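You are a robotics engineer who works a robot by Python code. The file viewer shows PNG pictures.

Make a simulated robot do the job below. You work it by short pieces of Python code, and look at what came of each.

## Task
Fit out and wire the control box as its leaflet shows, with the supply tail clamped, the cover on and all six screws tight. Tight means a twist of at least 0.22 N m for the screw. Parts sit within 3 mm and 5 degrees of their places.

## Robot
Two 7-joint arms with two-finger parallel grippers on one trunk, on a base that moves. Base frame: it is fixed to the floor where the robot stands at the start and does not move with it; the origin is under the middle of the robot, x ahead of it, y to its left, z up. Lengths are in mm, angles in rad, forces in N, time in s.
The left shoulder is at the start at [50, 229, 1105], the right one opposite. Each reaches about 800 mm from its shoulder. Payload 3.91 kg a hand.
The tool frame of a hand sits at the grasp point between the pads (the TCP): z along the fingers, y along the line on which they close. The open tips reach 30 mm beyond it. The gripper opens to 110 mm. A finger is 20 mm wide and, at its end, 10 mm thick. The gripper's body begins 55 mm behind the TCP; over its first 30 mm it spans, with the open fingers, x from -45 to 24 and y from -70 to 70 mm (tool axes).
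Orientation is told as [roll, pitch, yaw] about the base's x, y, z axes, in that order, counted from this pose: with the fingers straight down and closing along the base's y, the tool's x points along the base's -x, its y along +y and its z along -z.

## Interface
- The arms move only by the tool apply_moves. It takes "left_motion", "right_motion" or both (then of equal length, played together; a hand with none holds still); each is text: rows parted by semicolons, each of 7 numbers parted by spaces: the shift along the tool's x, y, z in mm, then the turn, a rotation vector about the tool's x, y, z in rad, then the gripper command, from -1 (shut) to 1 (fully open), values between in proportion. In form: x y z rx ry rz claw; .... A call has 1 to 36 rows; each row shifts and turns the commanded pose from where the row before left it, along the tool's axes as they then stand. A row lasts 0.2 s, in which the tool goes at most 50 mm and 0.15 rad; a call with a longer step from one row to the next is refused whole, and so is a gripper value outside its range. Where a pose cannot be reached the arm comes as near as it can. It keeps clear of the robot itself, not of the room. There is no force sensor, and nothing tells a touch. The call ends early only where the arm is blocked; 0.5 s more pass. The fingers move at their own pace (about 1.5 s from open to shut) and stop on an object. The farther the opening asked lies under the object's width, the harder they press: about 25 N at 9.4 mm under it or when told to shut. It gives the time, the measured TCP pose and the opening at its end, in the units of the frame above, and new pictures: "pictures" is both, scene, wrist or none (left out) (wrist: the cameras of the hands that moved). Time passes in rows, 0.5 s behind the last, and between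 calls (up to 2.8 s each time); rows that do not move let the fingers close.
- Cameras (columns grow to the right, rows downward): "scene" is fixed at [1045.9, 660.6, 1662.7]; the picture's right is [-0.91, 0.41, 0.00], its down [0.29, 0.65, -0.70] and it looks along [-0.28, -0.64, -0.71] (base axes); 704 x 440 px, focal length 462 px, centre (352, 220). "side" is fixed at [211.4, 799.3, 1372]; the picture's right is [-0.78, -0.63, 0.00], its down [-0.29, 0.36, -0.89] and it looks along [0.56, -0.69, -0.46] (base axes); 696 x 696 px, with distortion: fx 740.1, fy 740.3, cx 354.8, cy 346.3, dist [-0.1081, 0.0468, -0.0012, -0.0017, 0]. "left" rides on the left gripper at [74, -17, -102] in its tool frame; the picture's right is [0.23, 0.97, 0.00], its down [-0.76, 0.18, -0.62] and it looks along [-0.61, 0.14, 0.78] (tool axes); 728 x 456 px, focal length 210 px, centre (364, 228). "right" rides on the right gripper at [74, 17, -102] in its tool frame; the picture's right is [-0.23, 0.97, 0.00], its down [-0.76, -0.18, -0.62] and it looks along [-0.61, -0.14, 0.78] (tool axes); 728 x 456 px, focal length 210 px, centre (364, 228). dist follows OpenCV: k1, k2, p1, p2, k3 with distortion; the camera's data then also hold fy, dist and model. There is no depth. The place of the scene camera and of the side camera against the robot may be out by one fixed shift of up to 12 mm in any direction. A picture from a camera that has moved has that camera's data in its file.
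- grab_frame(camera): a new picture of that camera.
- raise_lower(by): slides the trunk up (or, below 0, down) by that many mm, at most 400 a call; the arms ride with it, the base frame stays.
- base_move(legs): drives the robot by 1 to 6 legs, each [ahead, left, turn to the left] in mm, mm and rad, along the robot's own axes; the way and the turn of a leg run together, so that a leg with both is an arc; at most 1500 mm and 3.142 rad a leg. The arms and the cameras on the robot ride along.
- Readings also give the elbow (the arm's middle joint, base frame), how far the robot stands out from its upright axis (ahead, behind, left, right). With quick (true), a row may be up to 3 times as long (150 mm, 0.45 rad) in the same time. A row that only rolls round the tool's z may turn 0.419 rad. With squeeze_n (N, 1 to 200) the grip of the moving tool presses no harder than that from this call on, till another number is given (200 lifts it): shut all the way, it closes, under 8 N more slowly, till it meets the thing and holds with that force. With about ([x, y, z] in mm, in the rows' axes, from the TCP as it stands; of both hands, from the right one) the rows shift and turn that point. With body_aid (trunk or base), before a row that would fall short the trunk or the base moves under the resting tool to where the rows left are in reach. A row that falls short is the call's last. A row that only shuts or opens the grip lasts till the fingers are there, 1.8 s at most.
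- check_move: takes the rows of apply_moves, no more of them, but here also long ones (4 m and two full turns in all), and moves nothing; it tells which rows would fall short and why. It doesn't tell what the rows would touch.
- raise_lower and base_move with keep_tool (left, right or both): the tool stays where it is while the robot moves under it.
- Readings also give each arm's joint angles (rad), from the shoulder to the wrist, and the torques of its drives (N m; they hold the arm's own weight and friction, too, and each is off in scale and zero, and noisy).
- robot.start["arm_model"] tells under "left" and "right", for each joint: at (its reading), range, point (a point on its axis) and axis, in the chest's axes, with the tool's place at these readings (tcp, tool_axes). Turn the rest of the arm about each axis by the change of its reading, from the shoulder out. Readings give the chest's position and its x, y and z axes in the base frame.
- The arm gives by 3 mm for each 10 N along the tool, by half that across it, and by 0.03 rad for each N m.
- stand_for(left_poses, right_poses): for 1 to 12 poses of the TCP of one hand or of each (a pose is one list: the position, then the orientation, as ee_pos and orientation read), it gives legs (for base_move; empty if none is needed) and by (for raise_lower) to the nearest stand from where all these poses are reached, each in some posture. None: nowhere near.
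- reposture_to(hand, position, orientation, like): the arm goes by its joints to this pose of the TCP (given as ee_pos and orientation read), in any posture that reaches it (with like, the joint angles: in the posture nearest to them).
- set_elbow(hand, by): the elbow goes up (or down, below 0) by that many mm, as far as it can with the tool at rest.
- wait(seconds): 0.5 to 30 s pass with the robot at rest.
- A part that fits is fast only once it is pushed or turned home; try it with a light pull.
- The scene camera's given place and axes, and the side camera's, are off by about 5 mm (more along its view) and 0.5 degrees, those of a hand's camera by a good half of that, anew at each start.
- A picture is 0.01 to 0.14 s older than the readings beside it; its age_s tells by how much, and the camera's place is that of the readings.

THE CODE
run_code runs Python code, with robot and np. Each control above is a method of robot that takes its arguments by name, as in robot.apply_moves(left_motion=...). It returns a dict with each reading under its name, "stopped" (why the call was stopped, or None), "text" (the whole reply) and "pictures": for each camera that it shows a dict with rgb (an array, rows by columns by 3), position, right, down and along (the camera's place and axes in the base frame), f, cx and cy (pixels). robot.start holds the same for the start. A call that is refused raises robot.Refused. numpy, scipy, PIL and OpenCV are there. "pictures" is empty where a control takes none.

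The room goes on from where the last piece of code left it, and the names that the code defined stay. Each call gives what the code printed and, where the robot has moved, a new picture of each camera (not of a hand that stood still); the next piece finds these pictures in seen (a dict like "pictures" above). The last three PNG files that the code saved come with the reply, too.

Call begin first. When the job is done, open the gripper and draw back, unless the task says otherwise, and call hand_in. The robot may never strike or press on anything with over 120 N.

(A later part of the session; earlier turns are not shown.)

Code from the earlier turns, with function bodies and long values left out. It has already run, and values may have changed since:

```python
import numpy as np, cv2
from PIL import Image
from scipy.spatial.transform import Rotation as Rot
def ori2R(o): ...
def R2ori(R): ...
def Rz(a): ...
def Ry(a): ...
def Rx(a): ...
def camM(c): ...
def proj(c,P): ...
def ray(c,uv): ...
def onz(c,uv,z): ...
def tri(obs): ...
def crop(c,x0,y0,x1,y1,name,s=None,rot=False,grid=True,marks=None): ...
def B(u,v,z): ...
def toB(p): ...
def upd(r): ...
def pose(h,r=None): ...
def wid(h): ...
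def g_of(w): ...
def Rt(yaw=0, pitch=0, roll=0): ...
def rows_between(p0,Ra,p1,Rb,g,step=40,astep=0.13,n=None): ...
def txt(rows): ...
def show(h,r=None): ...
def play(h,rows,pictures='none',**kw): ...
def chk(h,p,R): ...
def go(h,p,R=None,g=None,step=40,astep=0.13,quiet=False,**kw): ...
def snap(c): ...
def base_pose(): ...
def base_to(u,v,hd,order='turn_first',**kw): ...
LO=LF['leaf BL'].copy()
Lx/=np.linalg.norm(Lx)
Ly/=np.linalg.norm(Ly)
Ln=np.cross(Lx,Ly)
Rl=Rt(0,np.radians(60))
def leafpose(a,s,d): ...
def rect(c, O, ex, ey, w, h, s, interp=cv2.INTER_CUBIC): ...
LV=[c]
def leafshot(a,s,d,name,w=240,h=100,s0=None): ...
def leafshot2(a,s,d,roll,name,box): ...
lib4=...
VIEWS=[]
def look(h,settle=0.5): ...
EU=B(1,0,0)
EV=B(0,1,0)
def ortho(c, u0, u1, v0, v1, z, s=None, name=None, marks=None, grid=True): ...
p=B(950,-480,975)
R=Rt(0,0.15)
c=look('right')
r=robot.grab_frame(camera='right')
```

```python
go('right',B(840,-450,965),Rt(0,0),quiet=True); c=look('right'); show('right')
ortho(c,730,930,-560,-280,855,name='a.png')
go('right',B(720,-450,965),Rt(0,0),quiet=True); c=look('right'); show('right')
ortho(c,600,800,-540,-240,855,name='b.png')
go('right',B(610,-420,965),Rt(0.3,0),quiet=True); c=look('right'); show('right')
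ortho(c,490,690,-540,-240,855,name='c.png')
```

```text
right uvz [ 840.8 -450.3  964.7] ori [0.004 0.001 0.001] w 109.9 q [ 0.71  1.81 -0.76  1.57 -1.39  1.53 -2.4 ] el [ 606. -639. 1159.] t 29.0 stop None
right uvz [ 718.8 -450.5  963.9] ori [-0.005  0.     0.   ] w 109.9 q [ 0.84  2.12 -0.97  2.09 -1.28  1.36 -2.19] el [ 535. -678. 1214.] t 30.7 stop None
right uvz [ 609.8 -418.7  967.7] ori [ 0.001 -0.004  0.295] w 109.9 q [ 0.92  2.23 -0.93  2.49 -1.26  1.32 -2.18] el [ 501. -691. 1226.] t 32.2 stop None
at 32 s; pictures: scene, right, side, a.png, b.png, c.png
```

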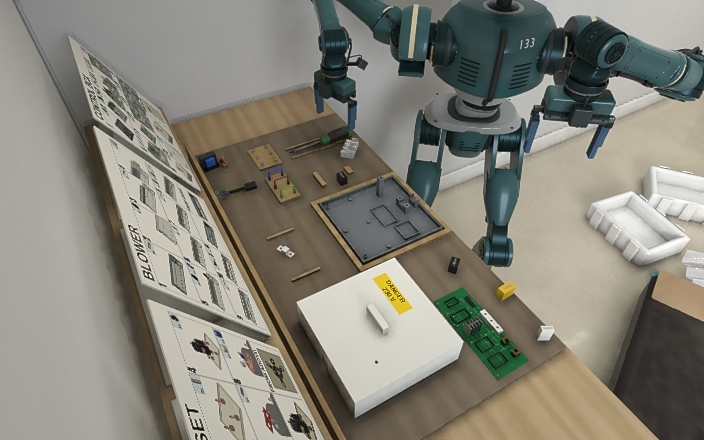

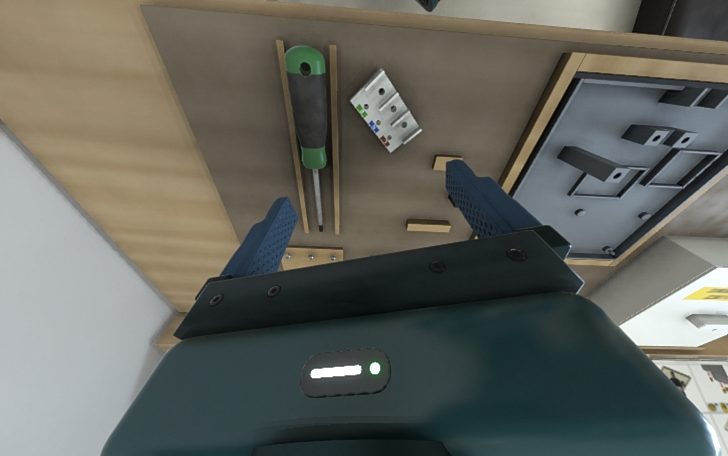

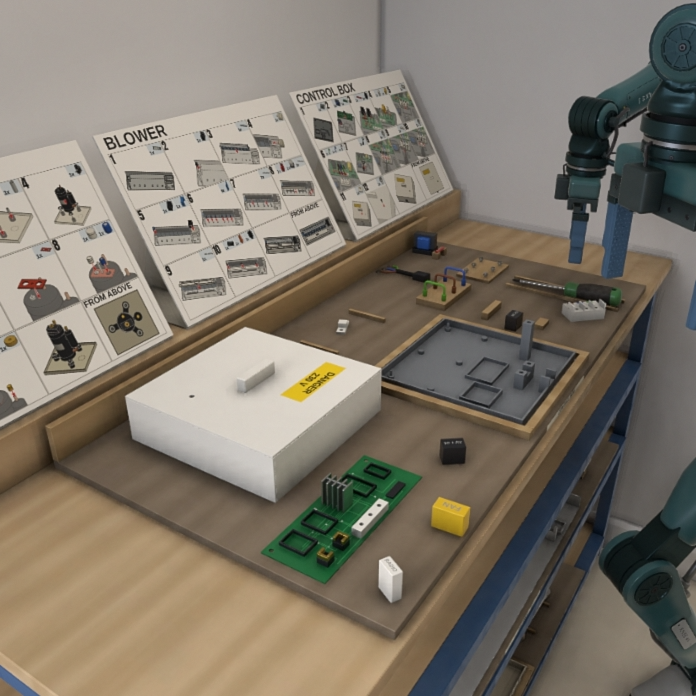

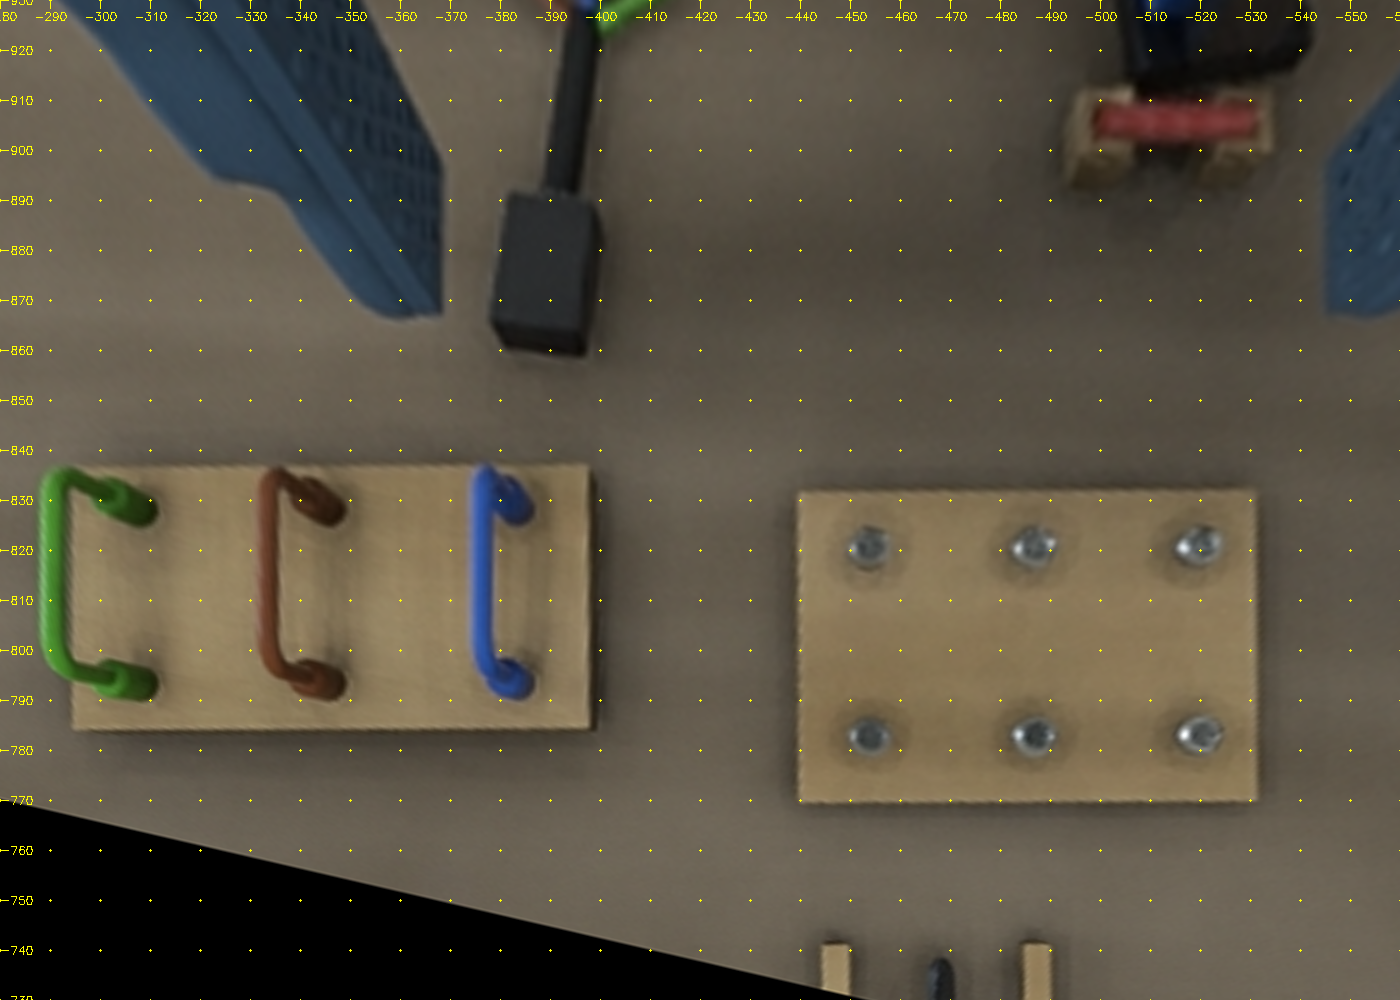

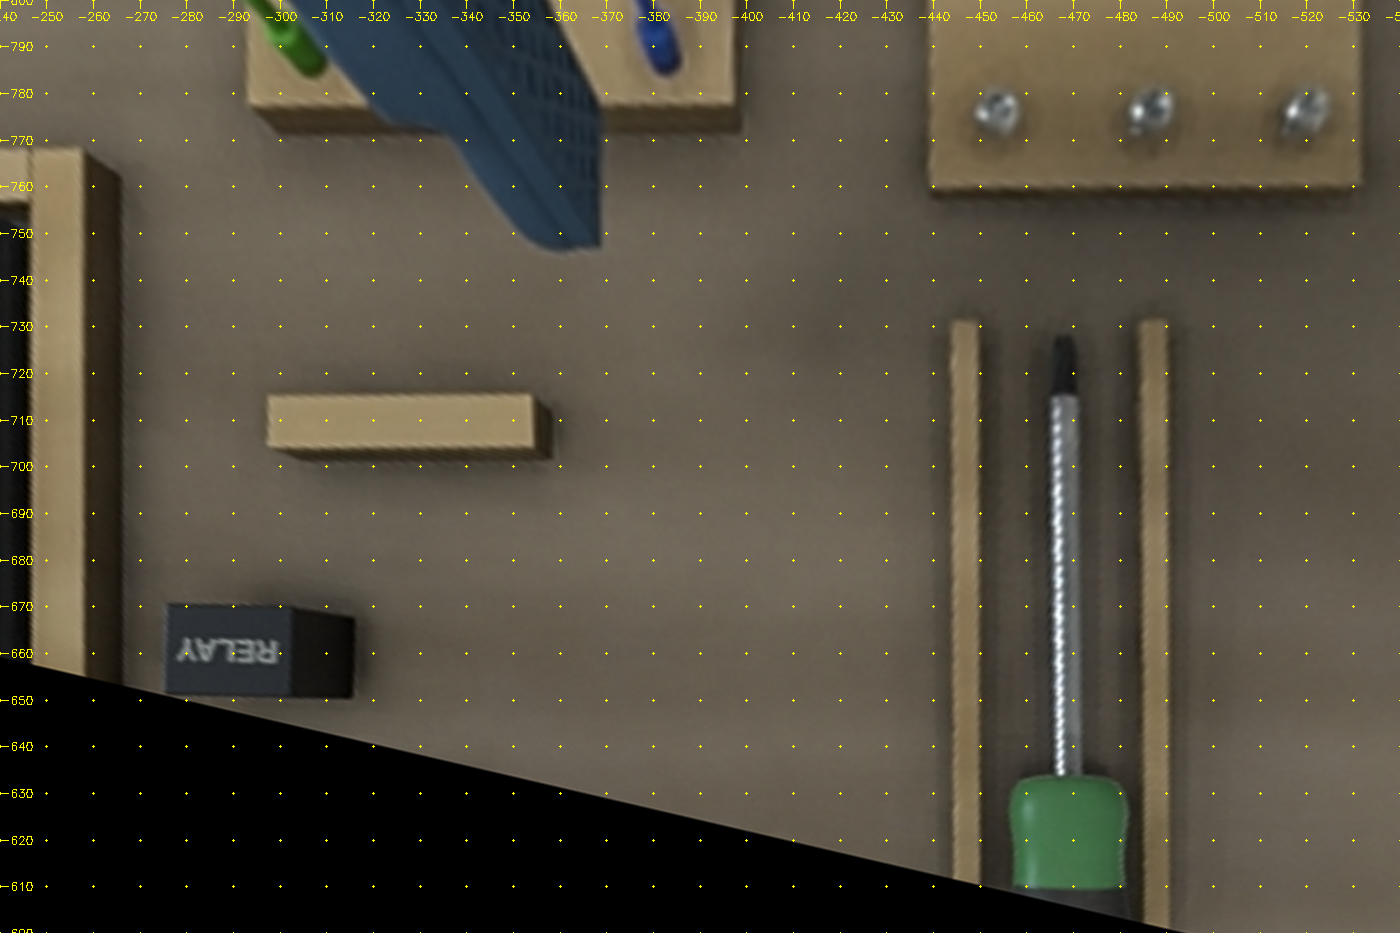

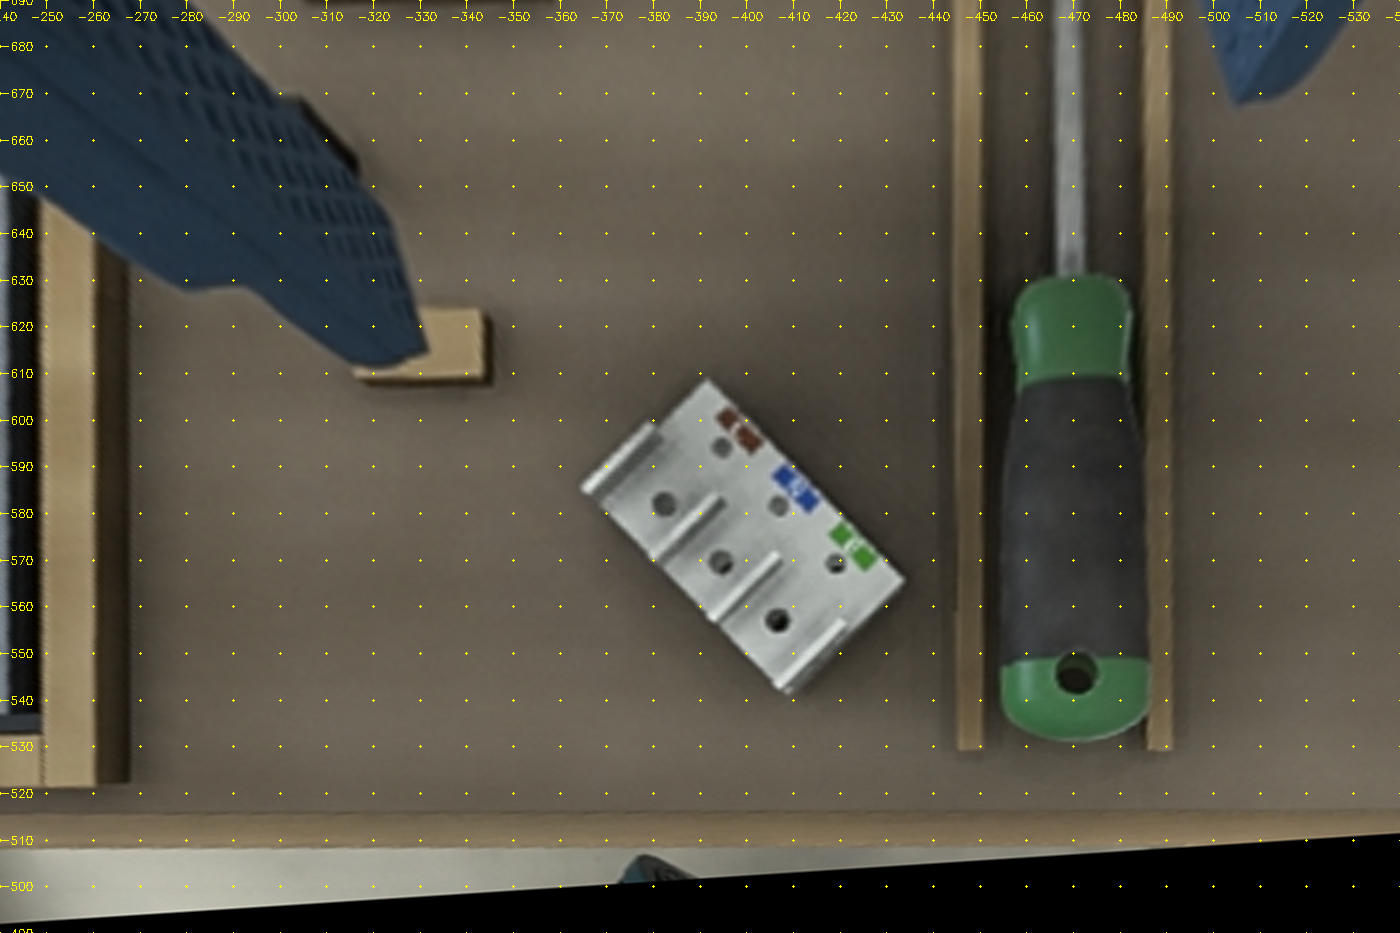

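```python
for c in VIEWS+[dict(LV[-1],R=None)][:0]:
    print((c['R'].T@(c['position']-c['tcp'])).round(2),(c['R'].T@camM(c).T).T.round(4).ravel())
CAMT={'right':np.array([74,17,-102.]),'left':np.array([74,-17,-102.])}
def viewpose(h,T,yaw,pitch=0,roll=0,dist=225,d0=(-0.22,0,0.975)):
    R=Rt(yaw,pitch,roll); d0=np.array(d0)/np.linalg.norm(d0)
    return B(*T)-R@(CAMT[h]+d0*dist),R
def lowest(p,R):
    return min((p+R@np.array([x,y,30]))[2] for x in(-10,10) for y in(-65,65))
def tour(h,L,zmin=930):
    for T,yaw,pitch,roll,dist in L:
        p,R=viewpose(h,T,yaw,pitch,roll,dist)
        lo=lowest(p,R)
        if lo<zmin: p=p+R@np.array([0.22,0,-0.975])*(zmin-lo)/0.9
        t=chk(h,p,R)['text']
        if 'every row' not in t: print('skip',T,yaw,pitch,roll,t[:150]); continue
        r=go(h,p,R,quiet=True); c=look(h); print(c['id'],end=' '); show(h)
        if r['stopped']: break
T=(600,-360,850)
tour('right',[(T,0.7,0,0,225),(T,0,-0.3,0,225),(T,-0.6,0,0,225),(T,-1.3,0,0,225),(T,-2.0,0,0,225),(T,-2.8,0.1,0,225)])
```

```text
[  71.77   17.44 -102.43] [-0.2267  0.974  -0.0013 -0.7615 -0.178  -0.6232 -0.6073 -0.1403  0.7821]
[  72.37   17.75 -101.06] [-2.272e-01  9.738e-01  5.000e-04 -7.609e-01 -1.773e-01 -6.241e-01
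 -6.077e-01 -1.422e-01  7.813e-01]
[  70.95   18.02 -103.19] [-0.2263  0.974  -0.0015 -0.761  -0.1778 -0.6239 -0.608  -0.14    0.7815]
[  70.99   17.15 -102.07] [-0.2281  0.9736  0.0027 -0.7618 -0.1769 -0.6232 -0.6063 -0.1442  0.7821]
4 right uvz [ 630.8 -356.2  964.8] ori [-0.003  0.003  0.698] w 109.9 q [ 0.8   1.9  -0.72  2.39 -1.34  1.48 -2.35] el [ 585. -652. 1177.] t 33.8 stop None
5 right uvz [ 657.6 -377.   963.3] ori [0.002 0.299 0.005] w 109.9 q [ 0.72  1.9  -0.77  2.11 -1.09  1.55 -1.96] el [ 591. -647. 1183.] t 36.0 stop None
6 right uvz [ 611.  -389.3  966.9] ori [ 0.002  0.002 -0.597] w 109.9 q [ 0.75  2.15 -0.76  2.48 -1.24  1.3  -1.18] el [ 530. -669. 1231.] t 38.1 stop None
skip (600, -360, 850) -1.3 0 0 right hand would fall short: row 4 (row 4: joint 4 at its end (1 is at the shoulder); short by 5.0 mm and 0.087 rad; the last pose is in reach with th
skip (600, -360, 850) -2.0 0 0 right hand would fall short: row 5, 7, 8, 9 (row 5: joint 4 at its end (1 is at the shoulder); short by 5.0 mm and 0.14 rad; the last pose is in reach
7 right uvz [ 582.8 -345.3  968.4] ori [-1.000e-03 -1.050e-01 -2.803e+00] w 109.9 q [ 0.26  2.26 -0.35  2.46 -1.01  1.12  1.07] el [ 552. -601. 1297.] t 42.4 stop None
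at 42 s; pictures: scene, right, side
```

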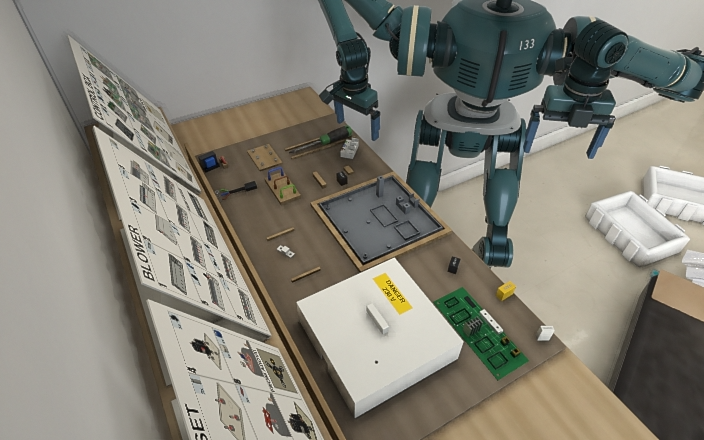

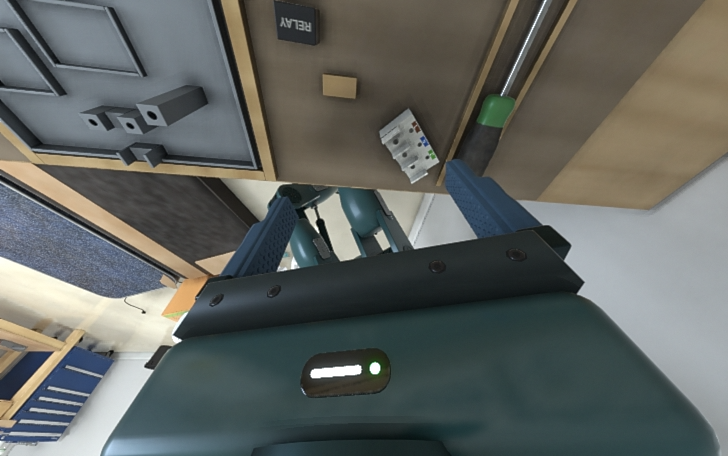

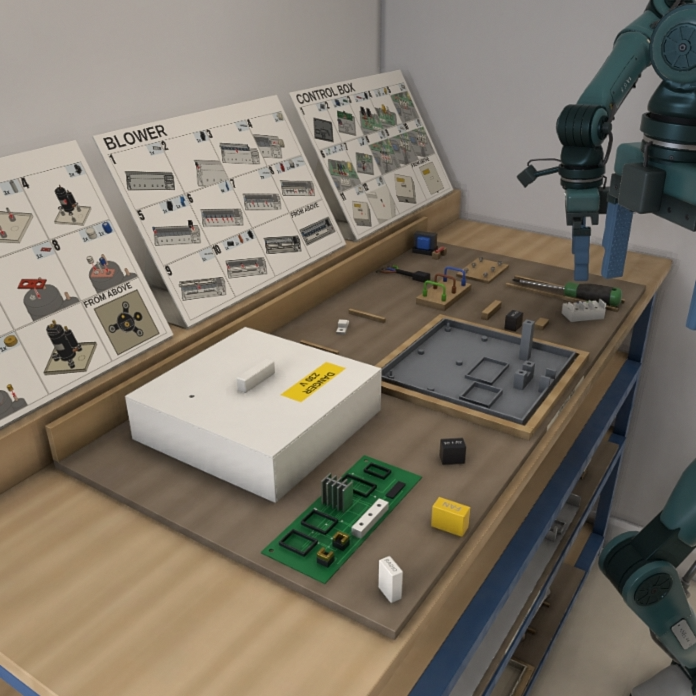

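```python
T=(630,-250,850)
tour('right',[(T,-3.4,0,0,225),(T,-2.1,0,0.3,225),(T,-1.4,0.1,-0.3,225),((640,-150,850),-0.7,0,0,215),((600,-130,850),0,0,0,205),((700,-130,850),0.25,-0.25,0,205),((640,-100,850),0.9,0.3,0,225),((640,-280,850),0.3,0.4,0,235)],zmin=928)
ortho(VIEWS[12],500,780,-290,10,845,name='a.png')
ortho(VIEWS[13],500,780,-290,10,845,name='b.png')
```

```text
8 right uvz [ 610.8 -229.6  969.1] ori [0.000e+00 1.000e-03 2.883e+00] w 109.9 q [-0.32  2.37  0.23  2.22 -1.02  1.    1.88] el [ 605. -489. 1312.] t 44.3 stop None
9 right uvz [ 569.5 -237.3  976.2] ori [ 2.98e-01  1.00e-03 -2.10e+00] w 109.9 q [-0.51  2.38  0.61  2.38 -1.27  1.31  1.06] el [ 623. -454. 1297.] t 47.4 stop None
10 right uvz [ 654.5 -256.4  976.9] ori [-0.298 -0.101 -1.402] w 109.9 q [-0.62  2.02  0.57  1.92 -1.    1.54 -0.28] el [ 658. -521. 1217.] t 49.7 stop None
11 right uvz [ 646.8 -180.4  959. ] ori [-0.005 -0.001 -0.699] w 109.9 q [-0.77  2.18  0.72  1.99 -1.23  1.28 -0.74] el [ 666. -468. 1228.] t 52.0 stop None
12 right uvz [ 627.3 -147.8  957.7] ori [ 0.003 -0.006 -0.001] w 109.9 q [-0.87  2.27  0.83  1.96 -1.23  1.27 -1.36] el [ 668. -433. 1231.] t 54.0 stop None
13 right uvz [ 757.4 -133.4  959.7] ori [0.002 0.255 0.251] w 109.9 q [-1.09  2.37  0.83  1.23 -0.91  1.5  -2.24] el [ 676. -385. 1201.] t 55.8 stop None
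14 right uvz [ 643.7 -118.6  970.8] ori [-0.    -0.301  0.903] w 109.9 q [-0.79  2.26  0.78  2.05 -1.48  1.08 -2.12] el [ 662. -446. 1243.] t 58.2 stop None
skip (640, -280, 850) 0.3 0.4 0 right hand would fall short: row 4, 5 (row 4: joint 4 at its end (1 is at the shoulder); short by 3.0 mm and 0.0 rad; the last pose is in reach with t
at 58 s; pictures: scene, right, side, a.png, b.png
```

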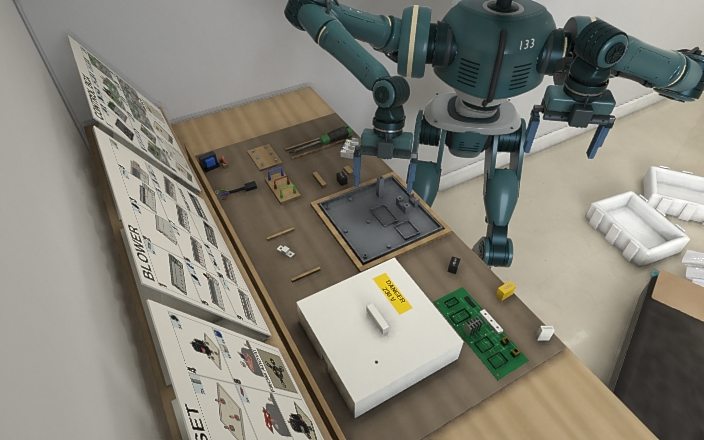

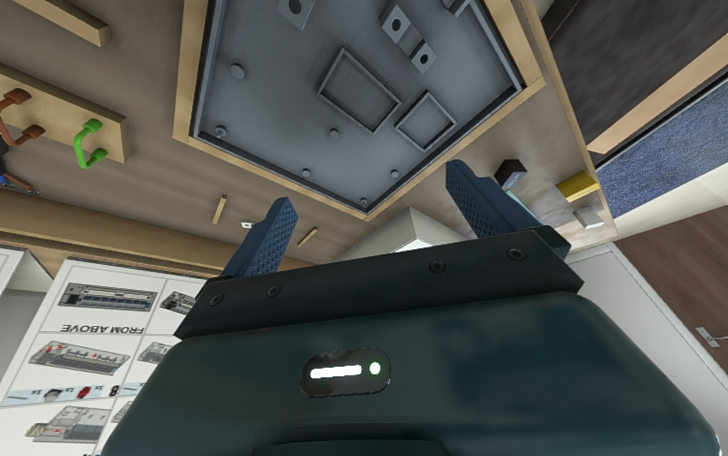

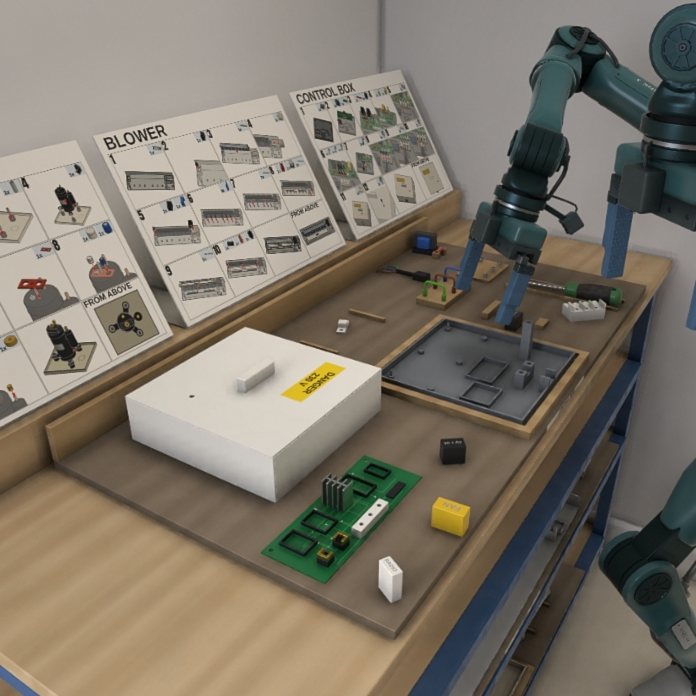

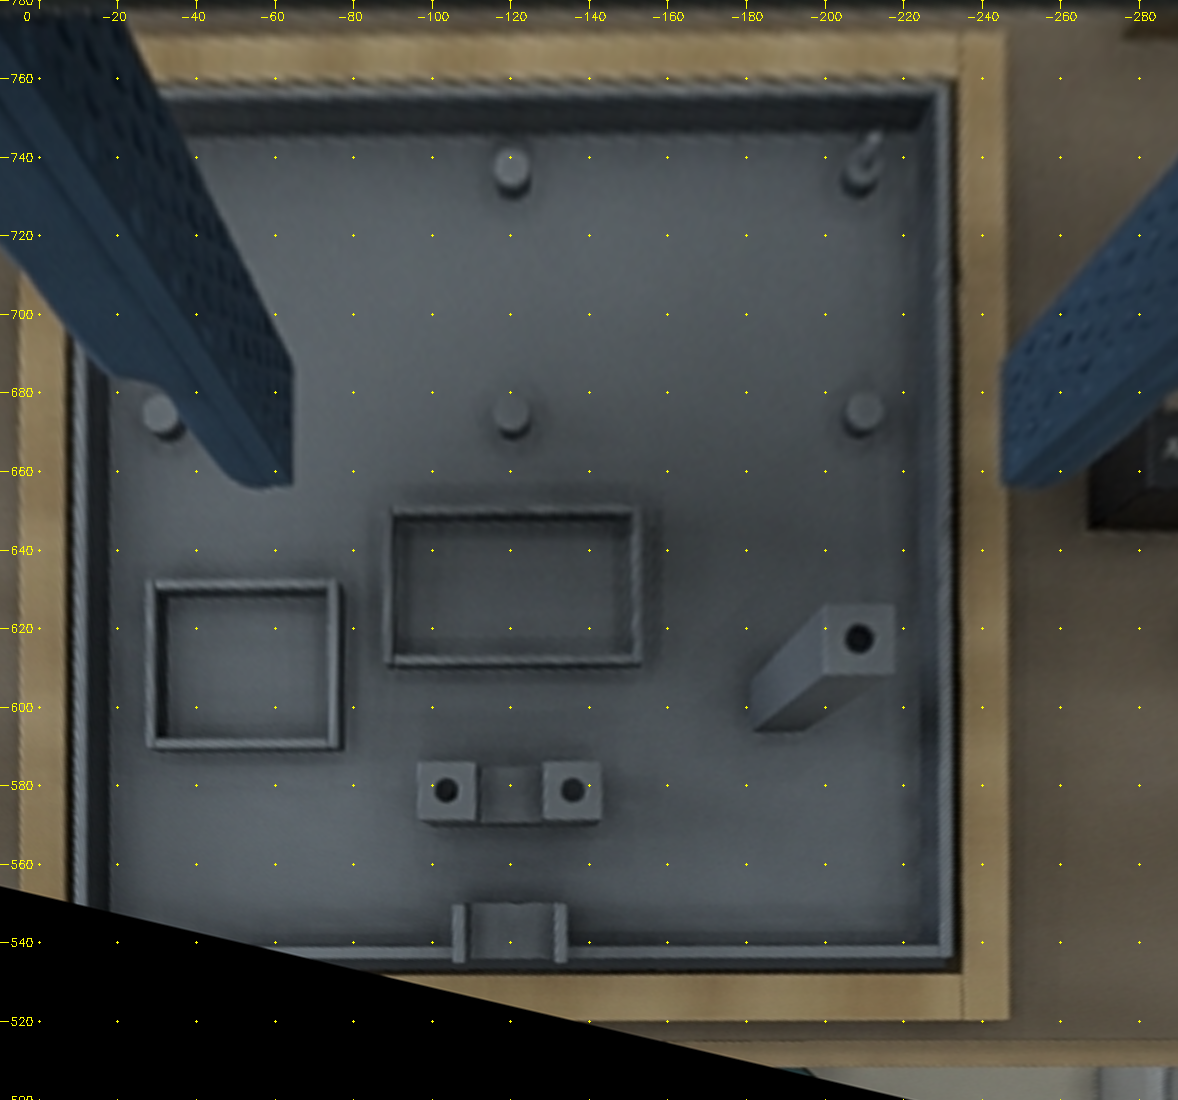

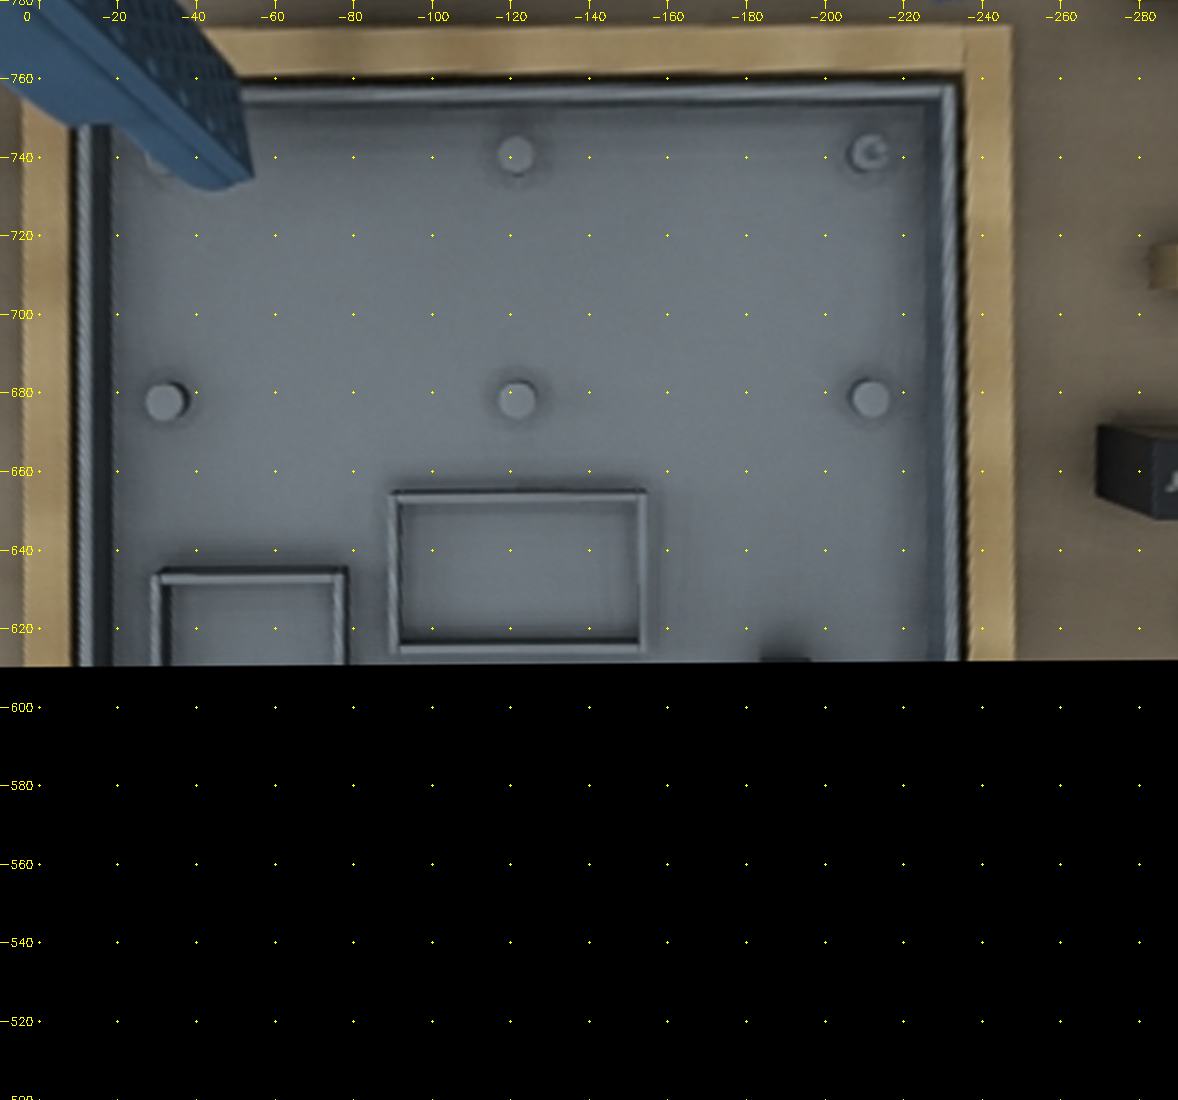

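```python
lib5=r'''
from scipy.optimize import least_squares
CAL={'right':np.zeros(6),'left':np.zeros(6)}   # correction in the camera's axes: shift, rotvec
def cal(c,x=None,extra=None):
    if 'raw' in c: c=c['raw']
    x=CAL[c['hand']] if x is None else x
    M=camM(c); U,_,Vt=np.linalg.svd(M); M=U@Vt
    pos=c['position']+M.T@x[:3]; M2=(M.T@Rot.from_rotvec(x[3:6]).as_matrix()).T
    if extra is not None:
        pos=pos+extra[:3]; M2=(Rot.from_rotvec(extra[3:6]).as_matrix()@M2.T).T
    d=dict(c); d.update(position=pos,right=M2[0],down=M2[1],along=M2[2],raw=c); return d
def patch(c,Pw,hs,s=5):
    return rect(c,Pw+EU*hs+EV*hs,-EV,-EU,2*hs,2*hs,s).astype(np.float32)
def free(c,uv,m=6):
    u,v=uv
    if not(m<u<728-m and m<v): return False
    if c['hand']=='left': u=728-u
    if v>300-(u-180)*0.19-m-12: return False
    if 215-m<u<300+m and v>195-m: return False
    if 440-m<u<560 and v>156-m+max(0,(u-470)*0.6): return False
    return True
def match(cr,c,Pw,hs,srch,s=5):
    T=patch(cr,Pw,hs,s); I=patch(c,Pw,hs+srch,s)
    res=cv2.matchTemplate(I,T,cv2.TM_CCOEFF_NORMED); _,mx,_,(x,y)=cv2.minMaxLoc(res)
    if not(0<x<res.shape[1]-1 and 0<y<res.shape[0]-1): return None,0
    dx=(res[y,x-1]-res[y,x+1])/(2*(res[y,x-1]-2*res[y,x]+res[y,x+1])-1e-12); dy=(res[y-1,x]-res[y+1,x])/(2*(res[y-1,x]-2*res[y,x]+res[y+1,x])-1e-12)
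    Q=Pw-EV*((x+dx)/s-srch)-EU*((y+dy)/s-srch)
    return proj(c,Q)[0],mx
def depth(c,Pw): return (Pw-c['position'])@c['along']
def track(F,views,srch,thr=0.8):
    for f in F.values():
        cr=cal(VIEWS[f['ref']]); Pw=onz(cr,f['uv'],f['P'][2]); f['obs']={f['ref']:f['uv']}
        for i in views:
            if i==f['ref']: continue
            c=cal(VIEWS[i]); uv=proj(c,Pw)[0]
            d=c['position']-Pw
            if depth(c,Pw)<30 or not free(c,uv,10) or np.hypot(*d[:2])/d[2]>1.1: continue
            m,sc=match(cr,c,Pw,f['hs'],srch)
            if m is not None and sc>thr: f['obs'][i]=m
def feat(i,u,v,zo,zg,hs):
    c=VIEWS[i]; uv=proj(c,B(u,v,zo))[0]; return dict(ref=i,uv=uv,P=onz(c,uv,zg),hs=hs)
def ba(F,h,pv=None,fix=False):
    ks=[k for k in F if len(F[k]['obs'])>=2]; ids=sorted({i for k in ks for i in F[k]['obs']})
    def res(x):
        cs={i:cal(VIEWS[i],x[:6] if VIEWS[i]['hand']==h else None,None if pv is None else x[6+3*len(ks)+6*j:][:6]*np.r_[[pv[0]]*3,[pv[1]]*3]) for j,i in enumerate(ids)}
        out=[]
        for j,k in enumerate(ks):
            for i,uv in F[k]['obs'].items(): out+=list((proj(cs[i],x[6+3*j:9+3*j])[0]-uv)/0.2)
        out+=list(x[:3]/4)+list(x[3:6]/0.008)
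        if pv is not None: out+=list(x[6+3*len(ks):])
        return np.array(out)
    x0=np.r_[CAL[h],np.concatenate([F[k]['P'] for k in ks]),np.zeros(0 if pv is None else 6*len(ids))]
    s=least_squares(res,x0,loss='soft_l1',x_scale='jac')
    n=sum(len(F[k]['obs']) for k in ks); e=s.fun[:2*n].reshape(-1,2)*0.2
    if not fix:
        CAL[h]=s.x[:6].copy()
        for j,k in enumerate(ks): F[k]['P']=s.x[6+3*j:9+3*j].copy()
    sd=np.sqrt(np.diag(np.linalg.pinv(s.jac.T@s.jac)))[:6]
    print('n',n,'median px',np.median(np.linalg.norm(e,axis=1)).round(3),'rms',np.sqrt((e**2).mean()).round(3),'cal',s.x[:3].round(2),s.x[3:6].round(4),'sd',sd.round(4))
    return s,e,ks,ids
'''
open('lib5.py','w').write(lib5); exec(lib5)
F={'post':feat(12,617.5,-208.7,845,890,5.5),'clL':feat(12,578.7,-103.5,845,858,5),'clR':feat(12,578.7,-135.7,845,858,5),
'padM':feat(13,678,-121.7,845,838,6),'padR':feat(13,678.5,-211.5,845,838,6),'padF':feat(13,740.5,-121.3,845,838,6),
't1':feat(3,582,-382.3,855,850,4),'t2':feat(3,569.5,-394.7,855,850,4),'t3':feat(3,557,-406.7,855,850,4),
'lb1':feat(3,597.5,-398,855,850,5),'lb2':feat(3,585,-410.5,855,850,5),'lb3':feat(3,573,-422.5,855,850,5),
'relay':feat(2,660.5,-289,855,858,9),'wb':feat(2,709.7,-302,855,843,9),'wb2':feat(7,618,-330,843,843,15)}
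del F['wb2']
for it,sr in enumerate([5,3,2]):
    track(F,range(15),sr); s,e,ks,ids=ba(F,'right')
for k,f in F.items(): print(k,toB(f['P']).round(2),list(f['obs']))
s,e,ks,ids=ba(F,'right',pv=(0.5,0.002),fix=True)
print((s.x[6+3*len(ks):].reshape(-1,6)*[.5,.5,.5,2,2,2]).round(2))
```

```text
n 63 median px 0.492 rms 0.623 cal [-0.25  2.73 -0.15] [-0.0008 -0.0016 -0.0005] sd [0.2229 0.3922 0.3099 0.0015 0.0007 0.0006]
n 72 median px 0.519 rms 0.621 cal [ 0.05  2.96 -0.08] [-0.0001 -0.0025 -0.0013] sd [0.2596 0.3274 0.2809 0.0013 0.0009 0.0007]
n 67 median px 0.429 rms 0.491 cal [0.32 2.27 0.22] [-0.0019 -0.003  -0.0012] sd [0.2463 0.3518 0.285  0.0015 0.0009 0.0007]
post [ 604.77 -192.37  895.56] [12, 5, 7, 8, 10, 11]
clL [ 579.86 -105.5   855.95] [12, 14]
clR [ 579.36 -137.06  858.39] [12, 5, 7, 8, 11, 14]
padM [ 677.05 -121.49  838.  ] [13]
padR [ 681.18 -212.15  845.3 ] [13, 10]
padF [ 743.58 -121.33  842.3 ] [13, 12]
t1 [ 585.74 -381.61  850.05] [3, 4, 5, 6, 7, 8, 9]
t2 [ 572.96 -394.45  849.28] [3, 4, 5, 6, 7]
t3 [ 560.02 -406.79  849.74] [3, 4, 5, 6, 7]
lb1 [ 601.58 -397.9   850.67] [3, 4, 5, 6, 7, 8, 9]
lb2 [ 588.74 -410.71  850.62] [3, 4, 5, 6, 7, 8, 9]
lb3 [ 576.42 -423.05  850.4 ] [3, 4, 5, 6, 8]
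relay [ 662.38 -292.04  856.84] [2, 6, 7, 8, 10, 11, 13]
wb [ 714.86 -297.17  844.91] [2, 4, 6, 9, 13, 14]
n 67 median px 0.052 rms 0.053 cal [-1.18  2.32 -0.07] [-0.0025  0.0015  0.001 ] sd [0.3651 0.8311 0.9203 0.0018 0.0017 0.0016]
[[ 0.06 -0.3  -0.39 -2.52 -0.03 -0.05]
 [-0.06 -0.11 -0.05 -0.46  0.33 -0.08]
 [-0.47  0.16  0.46  0.89  0.86 -0.04]
 [-0.11  0.09 -0.25  0.94  0.5  -0.51]
 [ 0.71  0.16 -0.54  0.23 -0.78  0.41]
 [ 0.13  0.04  1.61 -0.64  0.14  0.33]
 [ 0.    0.16 -0.28  0.3  -0.24  0.06]
 [-0.05  0.39 -0.14  2.32  0.14 -0.16]
 [-0.02 -0.38  0.6  -2.7   0.09  0.56]
 [ 0.23  0.28 -0.27  1.2  -0.44  0.29]
 [ 0.01 -0.6   0.2  -0.85 -0.52 -0.85]
 [ 0.1  -0.12  0.04 -0.56 -0.39  0.08]
 [-0.41  0.04  0.14 -0.1   0.59  0.89]]
at 58 s; pictures: none, as the robot has not moved
```

```python
A=[];
Mn=None
for c in VIEWS:
    M=c['R'].T@camM(c).T
    if Mn is None: Mn=M
    A.append(np.r_[c['R'].T@(c['position']-c['tcp']),Rot.from_matrix(M@Mn.T).as_rotvec()*1000])
A=np.array(A); print(A.round(2)); print(A.mean(0).round(2),A.std(0).round(2))
for i in range(4):
    r=upd(robot.wait(seconds=0.5)); c=snap('right'); print(r['right_ee_pos'],r['right_orientation'],c['position'],c['along'],r['right_joint angles'],r['right_joint torques'],r['chest position'])
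m=np.median(np.array([c['rgb'] for c in VIEWS]),0).astype(np.uint8)
crop(m,200,140,560,300,'a.png')
```

```text
[[ 7.1770e+01  1.7440e+01 -1.0243e+02 -0.0000e+00 -0.0000e+00  0.0000e+00]
 [ 7.2370e+01  1.7750e+01 -1.0106e+02  1.9500e+00 -6.9000e-01  6.1000e-01]
 [ 7.0950e+01  1.8020e+01 -1.0319e+02 -5.0000e-02 -9.0000e-01 -3.3000e-01]
 [ 7.0990e+01  1.7150e+01 -1.0207e+02  3.8200e+00  9.1000e-01  1.5700e+00]
 [ 7.2870e+01  1.5260e+01 -1.0133e+02  7.4000e-01  9.7000e-01  5.8000e-01]
 [ 7.1470e+01  1.6290e+01 -1.0225e+02  2.2500e+00 -1.4000e-01 -2.6000e-01]
 [ 7.2970e+01  1.8050e+01 -1.0292e+02  2.7500e+00 -2.4000e-01  7.6000e-01]
 [ 7.5500e+01  1.9470e+01 -1.0129e+02  4.6000e-01  1.6000e+00  8.8000e-01]
 [ 7.5600e+01  1.7050e+01 -1.0252e+02  1.6400e+00  1.4400e+00  8.8000e-01]
 [ 7.3660e+01  2.0010e+01 -1.0205e+02 -8.4000e-01 -2.7000e-01 -4.4000e-01]
 [ 7.3500e+01  1.8060e+01 -1.0135e+02  1.1200e+00  1.6200e+00 -9.4000e-01]
 [ 7.2890e+01  1.7160e+01 -1.0216e+02 -2.3900e+00 -2.7700e+00  1.0400e+00]
 [ 7.2300e+01  1.8470e+01 -1.0188e+02  3.2400e+00 -9.1000e-01  1.2900e+00]
 [ 7.3250e+01  1.6810e+01 -1.0158e+02  6.7000e-01 -6.1000e-01 -5.1000e-01]
 [ 7.3550e+01  1.4490e+01 -1.0220e+02  2.0200e+00  1.0200e+00  2.7800e+00]]
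[ 7.2910e+01  1.7430e+01 -1.0202e+02  1.1600e+00  7.0000e-02  5.3000e-01] [1.34 1.38 0.6  1.57 1.16 0.93]
[652.7, -50.5, 970.7] [0.001, -0.301, 1.008] [ 586.8 -127.8 1046.6] [ 0.554   0.6088 -0.5678] [-0.792, 2.257, 0.782, 2.051, -1.477, 1.082, -2.115] [10.0, 3.86, 5.7, -2.97, -0.17, -0.09, -0.09] [204.8, -306.4, 1105.2]
[652.7, -50.5, 970.7] [0.001, -0.301, 1.008] [ 586.8 -127.8 1046.6] [ 0.5539  0.6088 -0.5679] [-0.792, 2.257, 0.782, 2.051, -1.477, 1.082, -2.115] [10.24, 4.06, 5.78, -3.05, -0.16, -0.1, -0.08] [204.8, -306.4, 1105.2]
[652.7, -50.5, 970.7] [0.001, -0.301, 1.008] [ 586.8 -127.8 1046.6] [ 0.554   0.6088 -0.5678] [-0.792, 2.257, 0.782, 2.051, -1.477, 1.082, -2.115] [10.22, 4.06, 5.77, -2.88, -0.15, -0.1, -0.13] [204.8, -306.4, 1105.2]
[652.7, -50.5, 970.7] [0.001, -0.301, 1.008] [ 586.8 -127.8 1046.6] [ 0.554   0.6088 -0.5678] [-0.792, 2.257, 0.782, 2.051, -1.477, 1.082, -2.115] [10.24, 4.13, 5.76, -2.99, -0.17, -0.1, -0.12] [204.8, -306.4, 1105.2]
at 60 s; pictures: scene, side, a.png
```

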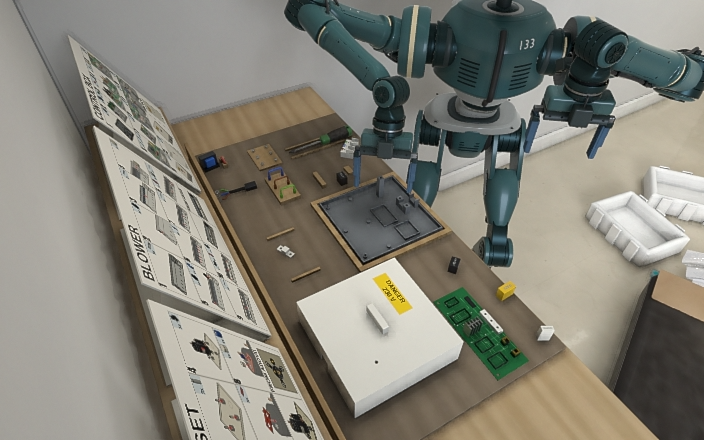

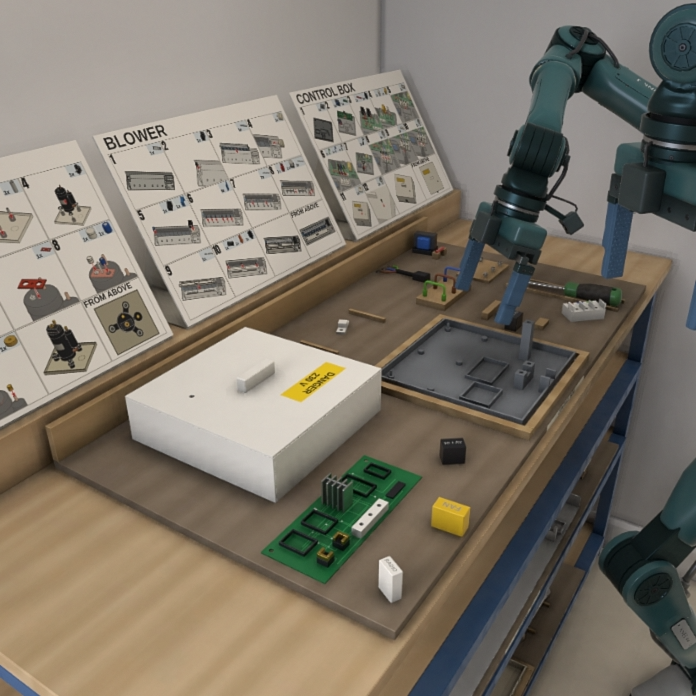

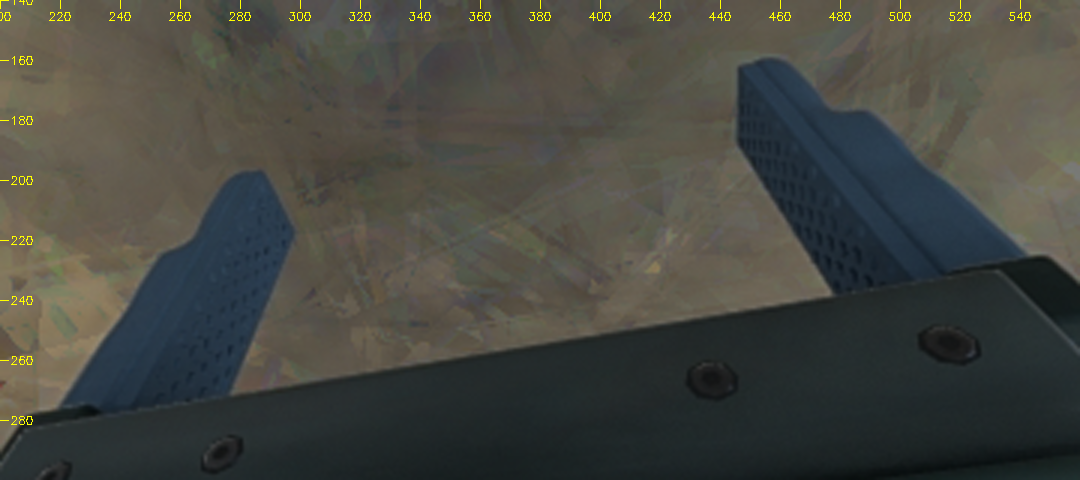

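```python
np.set_printoptions(suppress=True,linewidth=200)
Aa=np.vstack([np.hstack([np.eye(3),c['R'].T]) for c in VIEWS]); bb=A[:,:3].ravel()
Aa=np.vstack([Aa,np.r_[0,0,0,0,0,0.3][None]]); bb=np.r_[bb,0]
x=np.linalg.lstsq(Aa,bb,rcond=None)[0]; print(x.round(2)); print((Aa@x-bb)[:-1].reshape(-1,3).std(0))
lib6=r'''
from scipy.optimize import least_squares
from scipy.sparse import lil_matrix
XN={}; X={}; DOFF={'right':np.zeros(3),'left':np.zeros(3)}
def expm(r): return Rot.from_rotvec(r).as_matrix()
def logm(R): return Rot.from_matrix(R).as_rotvec()
def orth(M): U,_,Vt=np.linalg.svd(M); return U@Vt
def prior(c):
    # average of the two pose readings of a raw view
    h=c['hand']; tn,Mn=XN[h]; R2=orth(camM(c)).T@Mn.T
    R=c['R']@expm(logm(c['R'].T@R2)/2)
    p2=c['position']-DOFF[h]-R@tn
    return (c['tcp']+p2)/2,R
def mkcam(h,p,R,Xh=None,rgb=None):
    t,M=X[h] if Xh is None else Xh; W=(R@M).T
    return dict(position=p+R@t,right=W[0],down=W[1],along=W[2],f=209.7,cx=364.,cy=228.,hand=h,rgb=rgb,tcp=p,R=R)
def cal(c):
    if isinstance(c,(int,np.integer)): c=VIEWS[c]
    if 'raw' in c: c=c['raw']
    p,R=c['est'] if 'est' in c else prior(c)
    d=mkcam(c['hand'],p,R,rgb=c['rgb']); d['raw']=c; d['id']=c['id']; d['w']=c['w']; return d
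def feat(i,u,v,zo,zg,hs):
    c=cal(i); uv=proj(c,B(u,v,zo))[0]; return dict(ref=i,uv=uv,P=onz(c,uv,zg),hs=hs)
SP=0.4; SR=0.0011
def ba(F,hands=('right',),fit_x=True,spx=0.12,verbose=True):
    ks=[k for k in F if len(F[k].get('obs',{}))>=2]; ids=sorted({i for k in ks for i in F[k]['obs']})
    pr={i:prior(VIEWS[i]) for i in ids}; H=['right','left']; H=[h for h in H if h in XN]
    nk=len(ks); ni=len(ids); o1=6*len(H); o2=o1+3*nk
    ob=[(j,ids.index(i),uv) for j,k in enumerate(ks) for i,uv in F[k]['obs'].items()]
    oj=np.array([o[0] for o in ob]); oi=np.array([o[1] for o in ob]); ouv=np.array([o[2] for o in ob])
    hi=np.array([H.index(VIEWS[i]['hand']) for i in ids])
    p0=np.array([pr[i][0] for i in ids]); R0_=np.array([pr[i][1] for i in ids])
    def unpack(x):
        xs=x[:o1].reshape(-1,6); d=x[o2:].reshape(-1,6)
        t=np.array([XN[h][0]+xs[a,:3] for a,h in enumerate(H)]); M=np.array([expm(xs[a,3:]/1000)@XN[h][1] for a,h in enumerate(H)])
        return t,M,p0+d[:,:3]*SP,Rot.from_rotvec(d[:,3:]*SR).as_matrix()@R0_
    xc=np.concatenate([np.r_[X[h][0]-XN[h][0],logm(X[h][1]@XN[h][1].T)*1000] for h in H])
    def res(x):
        t,M,p,R=unpack(x); Pw=x[o1:o2].reshape(-1,3)
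        C=p+np.einsum('nij,nj->ni',R,t[hi]); W=R@M[hi]
        q=np.einsum('nji,nj->ni',W[oi],Pw[oj]-C[oi])
        e=(np.c_[364+209.7*q[:,0]/q[:,2],228+209.7*q[:,1]/q[:,2]]-ouv)/spx
        n2=(e**2).sum(1,keepdims=True)+1e-12; e=e*np.sqrt(4*np.log1p(n2/4)/n2)
        pri=[]
        for a,h in enumerate(H):
            if fit_x and h in hands: pri+=list(x[6*a:6*a+6]/np.r_[3,3,3,5,5,5])
            else: pri+=list((x[6*a:6*a+6]-xc[6*a:6*a+6])/0.002)
        return np.r_[e.ravel(),pri,x[o2:]]
    d0=[np.r_[(VIEWS[i]['est'][0]-pr[i][0])/SP,logm(VIEWS[i]['est'][1]@pr[i][1].T)/SR] if 'est' in VIEWS[i] else np.zeros(6) for i in ids]
    x0=np.r_[xc,np.concatenate([F[k]['P'] for k in ks]),np.concatenate(d0)]
    s=least_squares(res,x0,method='lm',max_nfev=60*len(x0))
    t,M,p,R=unpack(s.x)
    for a,h in enumerate(H): X[h]=(t[a],M[a])
    for j,k in enumerate(ks): F[k]['P']=s.x[o1+3*j:o1+3*j+3].copy()
    for j,i in enumerate(ids): VIEWS[i]['est']=(p[j],R[j])
    e=np.array([np.linalg.norm(proj(cal(ids[b]),F[ks[a]]['P'])[0]-uv) for a,b,uv in ob])
    sd=np.sqrt(np.diag(np.linalg.pinv(s.jac.T@s.jac)))
    if verbose:
        print('n',len(ob),'median px',np.median(e).round(3),'90%',np.percentile(e,90).round(3),'pose dev',s.x[o2:].reshape(-1,6).std(0).round(2))
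        for a,h in enumerate(H): print(h,'t',t[a].round(2),'rot mrad',s.x[6*a+3:6*a+6].round(2),'sd',sd[6*a:6*a+6].round(2))
    return [(ks[a],ids[b],round(float(ee),2)) for (a,b,uv),ee in zip(ob,e) if ee>0.5]
def track(F,views,srch,thr=0.8,keys=None):
    for k,f in F.items():
        if keys is not None and k not in keys: continue
        cr=cal(f['ref']); Pw=onz(cr,f['uv'],f['P'][2]); f.setdefault('obs',{})[f['ref']]=f['uv']
        for i in views:
            if i==f['ref']: continue
            f['obs'].pop(i,None)
            c=cal(i); uv=proj(c,Pw)[0]; d=c['position']-Pw
            if depth(c,Pw)<30 or not free(c,uv,8) or np.hypot(*d[:2])/d[2]>1.1: continue
            m,sc=match(cr,c,Pw,f['hs'],srch)
            if m is not None and sc>thr: f['obs'][i]=m
'''
open('lib6.py','w').write(lib6); exec(lib6)
XN['right']=(x[:3].copy(),expm(A[:,3:].mean(0)/1000)@orth(Mn)); DOFF['right']=x[3:].copy(); X['right']=XN['right']
import time; t0=time.time()
for it,sr in enumerate([3,2]):
    track(F,range(15),sr); print(ba(F))
print(time.time()-t0)
for k,f in F.items(): print(k,toB(f['P']).round(2),list(f['obs']))
c0=mkcam('right',np.zeros(3),np.eye(3),rgb=m)
crop(m,200,140,560,300,'a.png',s=4,marks=proj(c0,[[x,y,z] for x in(-10,10) for y in(-55,55) for z in (30,0)]))
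```

```text
[  73.84   17.52 -101.05    1.8    -0.23    0.95]
[0.68149016 0.82512225 0.70723025]
n 44 median px 0.043 90% 0.1 pose dev [0.53 0.48 0.5  0.16 0.23 0.1 ]
right t [  72.61   16.75 -103.  ] rot mrad [-0.03 -2.49  1.2 ] sd [0.58 0.49 0.95 1.7  2.44 1.28]
[]
n 74 median px 0.051 90% 0.099 pose dev [0.75 0.84 0.98 0.43 0.28 0.16]
right t [  72.36   15.86 -102.75] rot mrad [-1.76 -2.35  1.16] sd [0.23 0.2  0.68 0.71 0.93 1.05]
[]
3.0042166709899902
post [ 602.91 -191.97  895.71] [12, 5, 7, 8, 9, 10, 11]
clL [ 577.61 -106.58  858.41] [12, 9, 14]
clR [ 577.58 -136.82  858.92] [12, 5, 7, 8, 9, 11, 14]
padM [ 677.05 -121.49  838.  ] [13]
padR [ 679.08 -213.52  840.37] [13, 10]
padF [ 742.46 -121.55  841.34] [13, 12]
t1 [ 583.54 -381.2   848.54] [3, 4, 5, 6, 7, 8, 9]
t2 [ 570.65 -394.02  848.73] [3, 4, 5, 6, 7]
t3 [ 557.67 -406.42  849.16] [3, 4, 5, 6, 7]
lb1 [ 599.44 -397.57  849.1 ] [3, 4, 5, 6, 7, 8, 9]
lb2 [ 586.53 -410.48  849.1 ] [3, 4, 5, 6, 7, 8, 9]
lb3 [ 574.17 -422.84  849.02] [3, 4, 5, 6, 7, 8]
relay [ 660.56 -291.45  856.1 ] [2, 4, 6, 7, 8, 9, 10, 11, 13]
wb [ 713.2  -296.63  843.57] [2, 4, 6, 9, 11, 13, 14]
at 60 s; pictures: a.png
```

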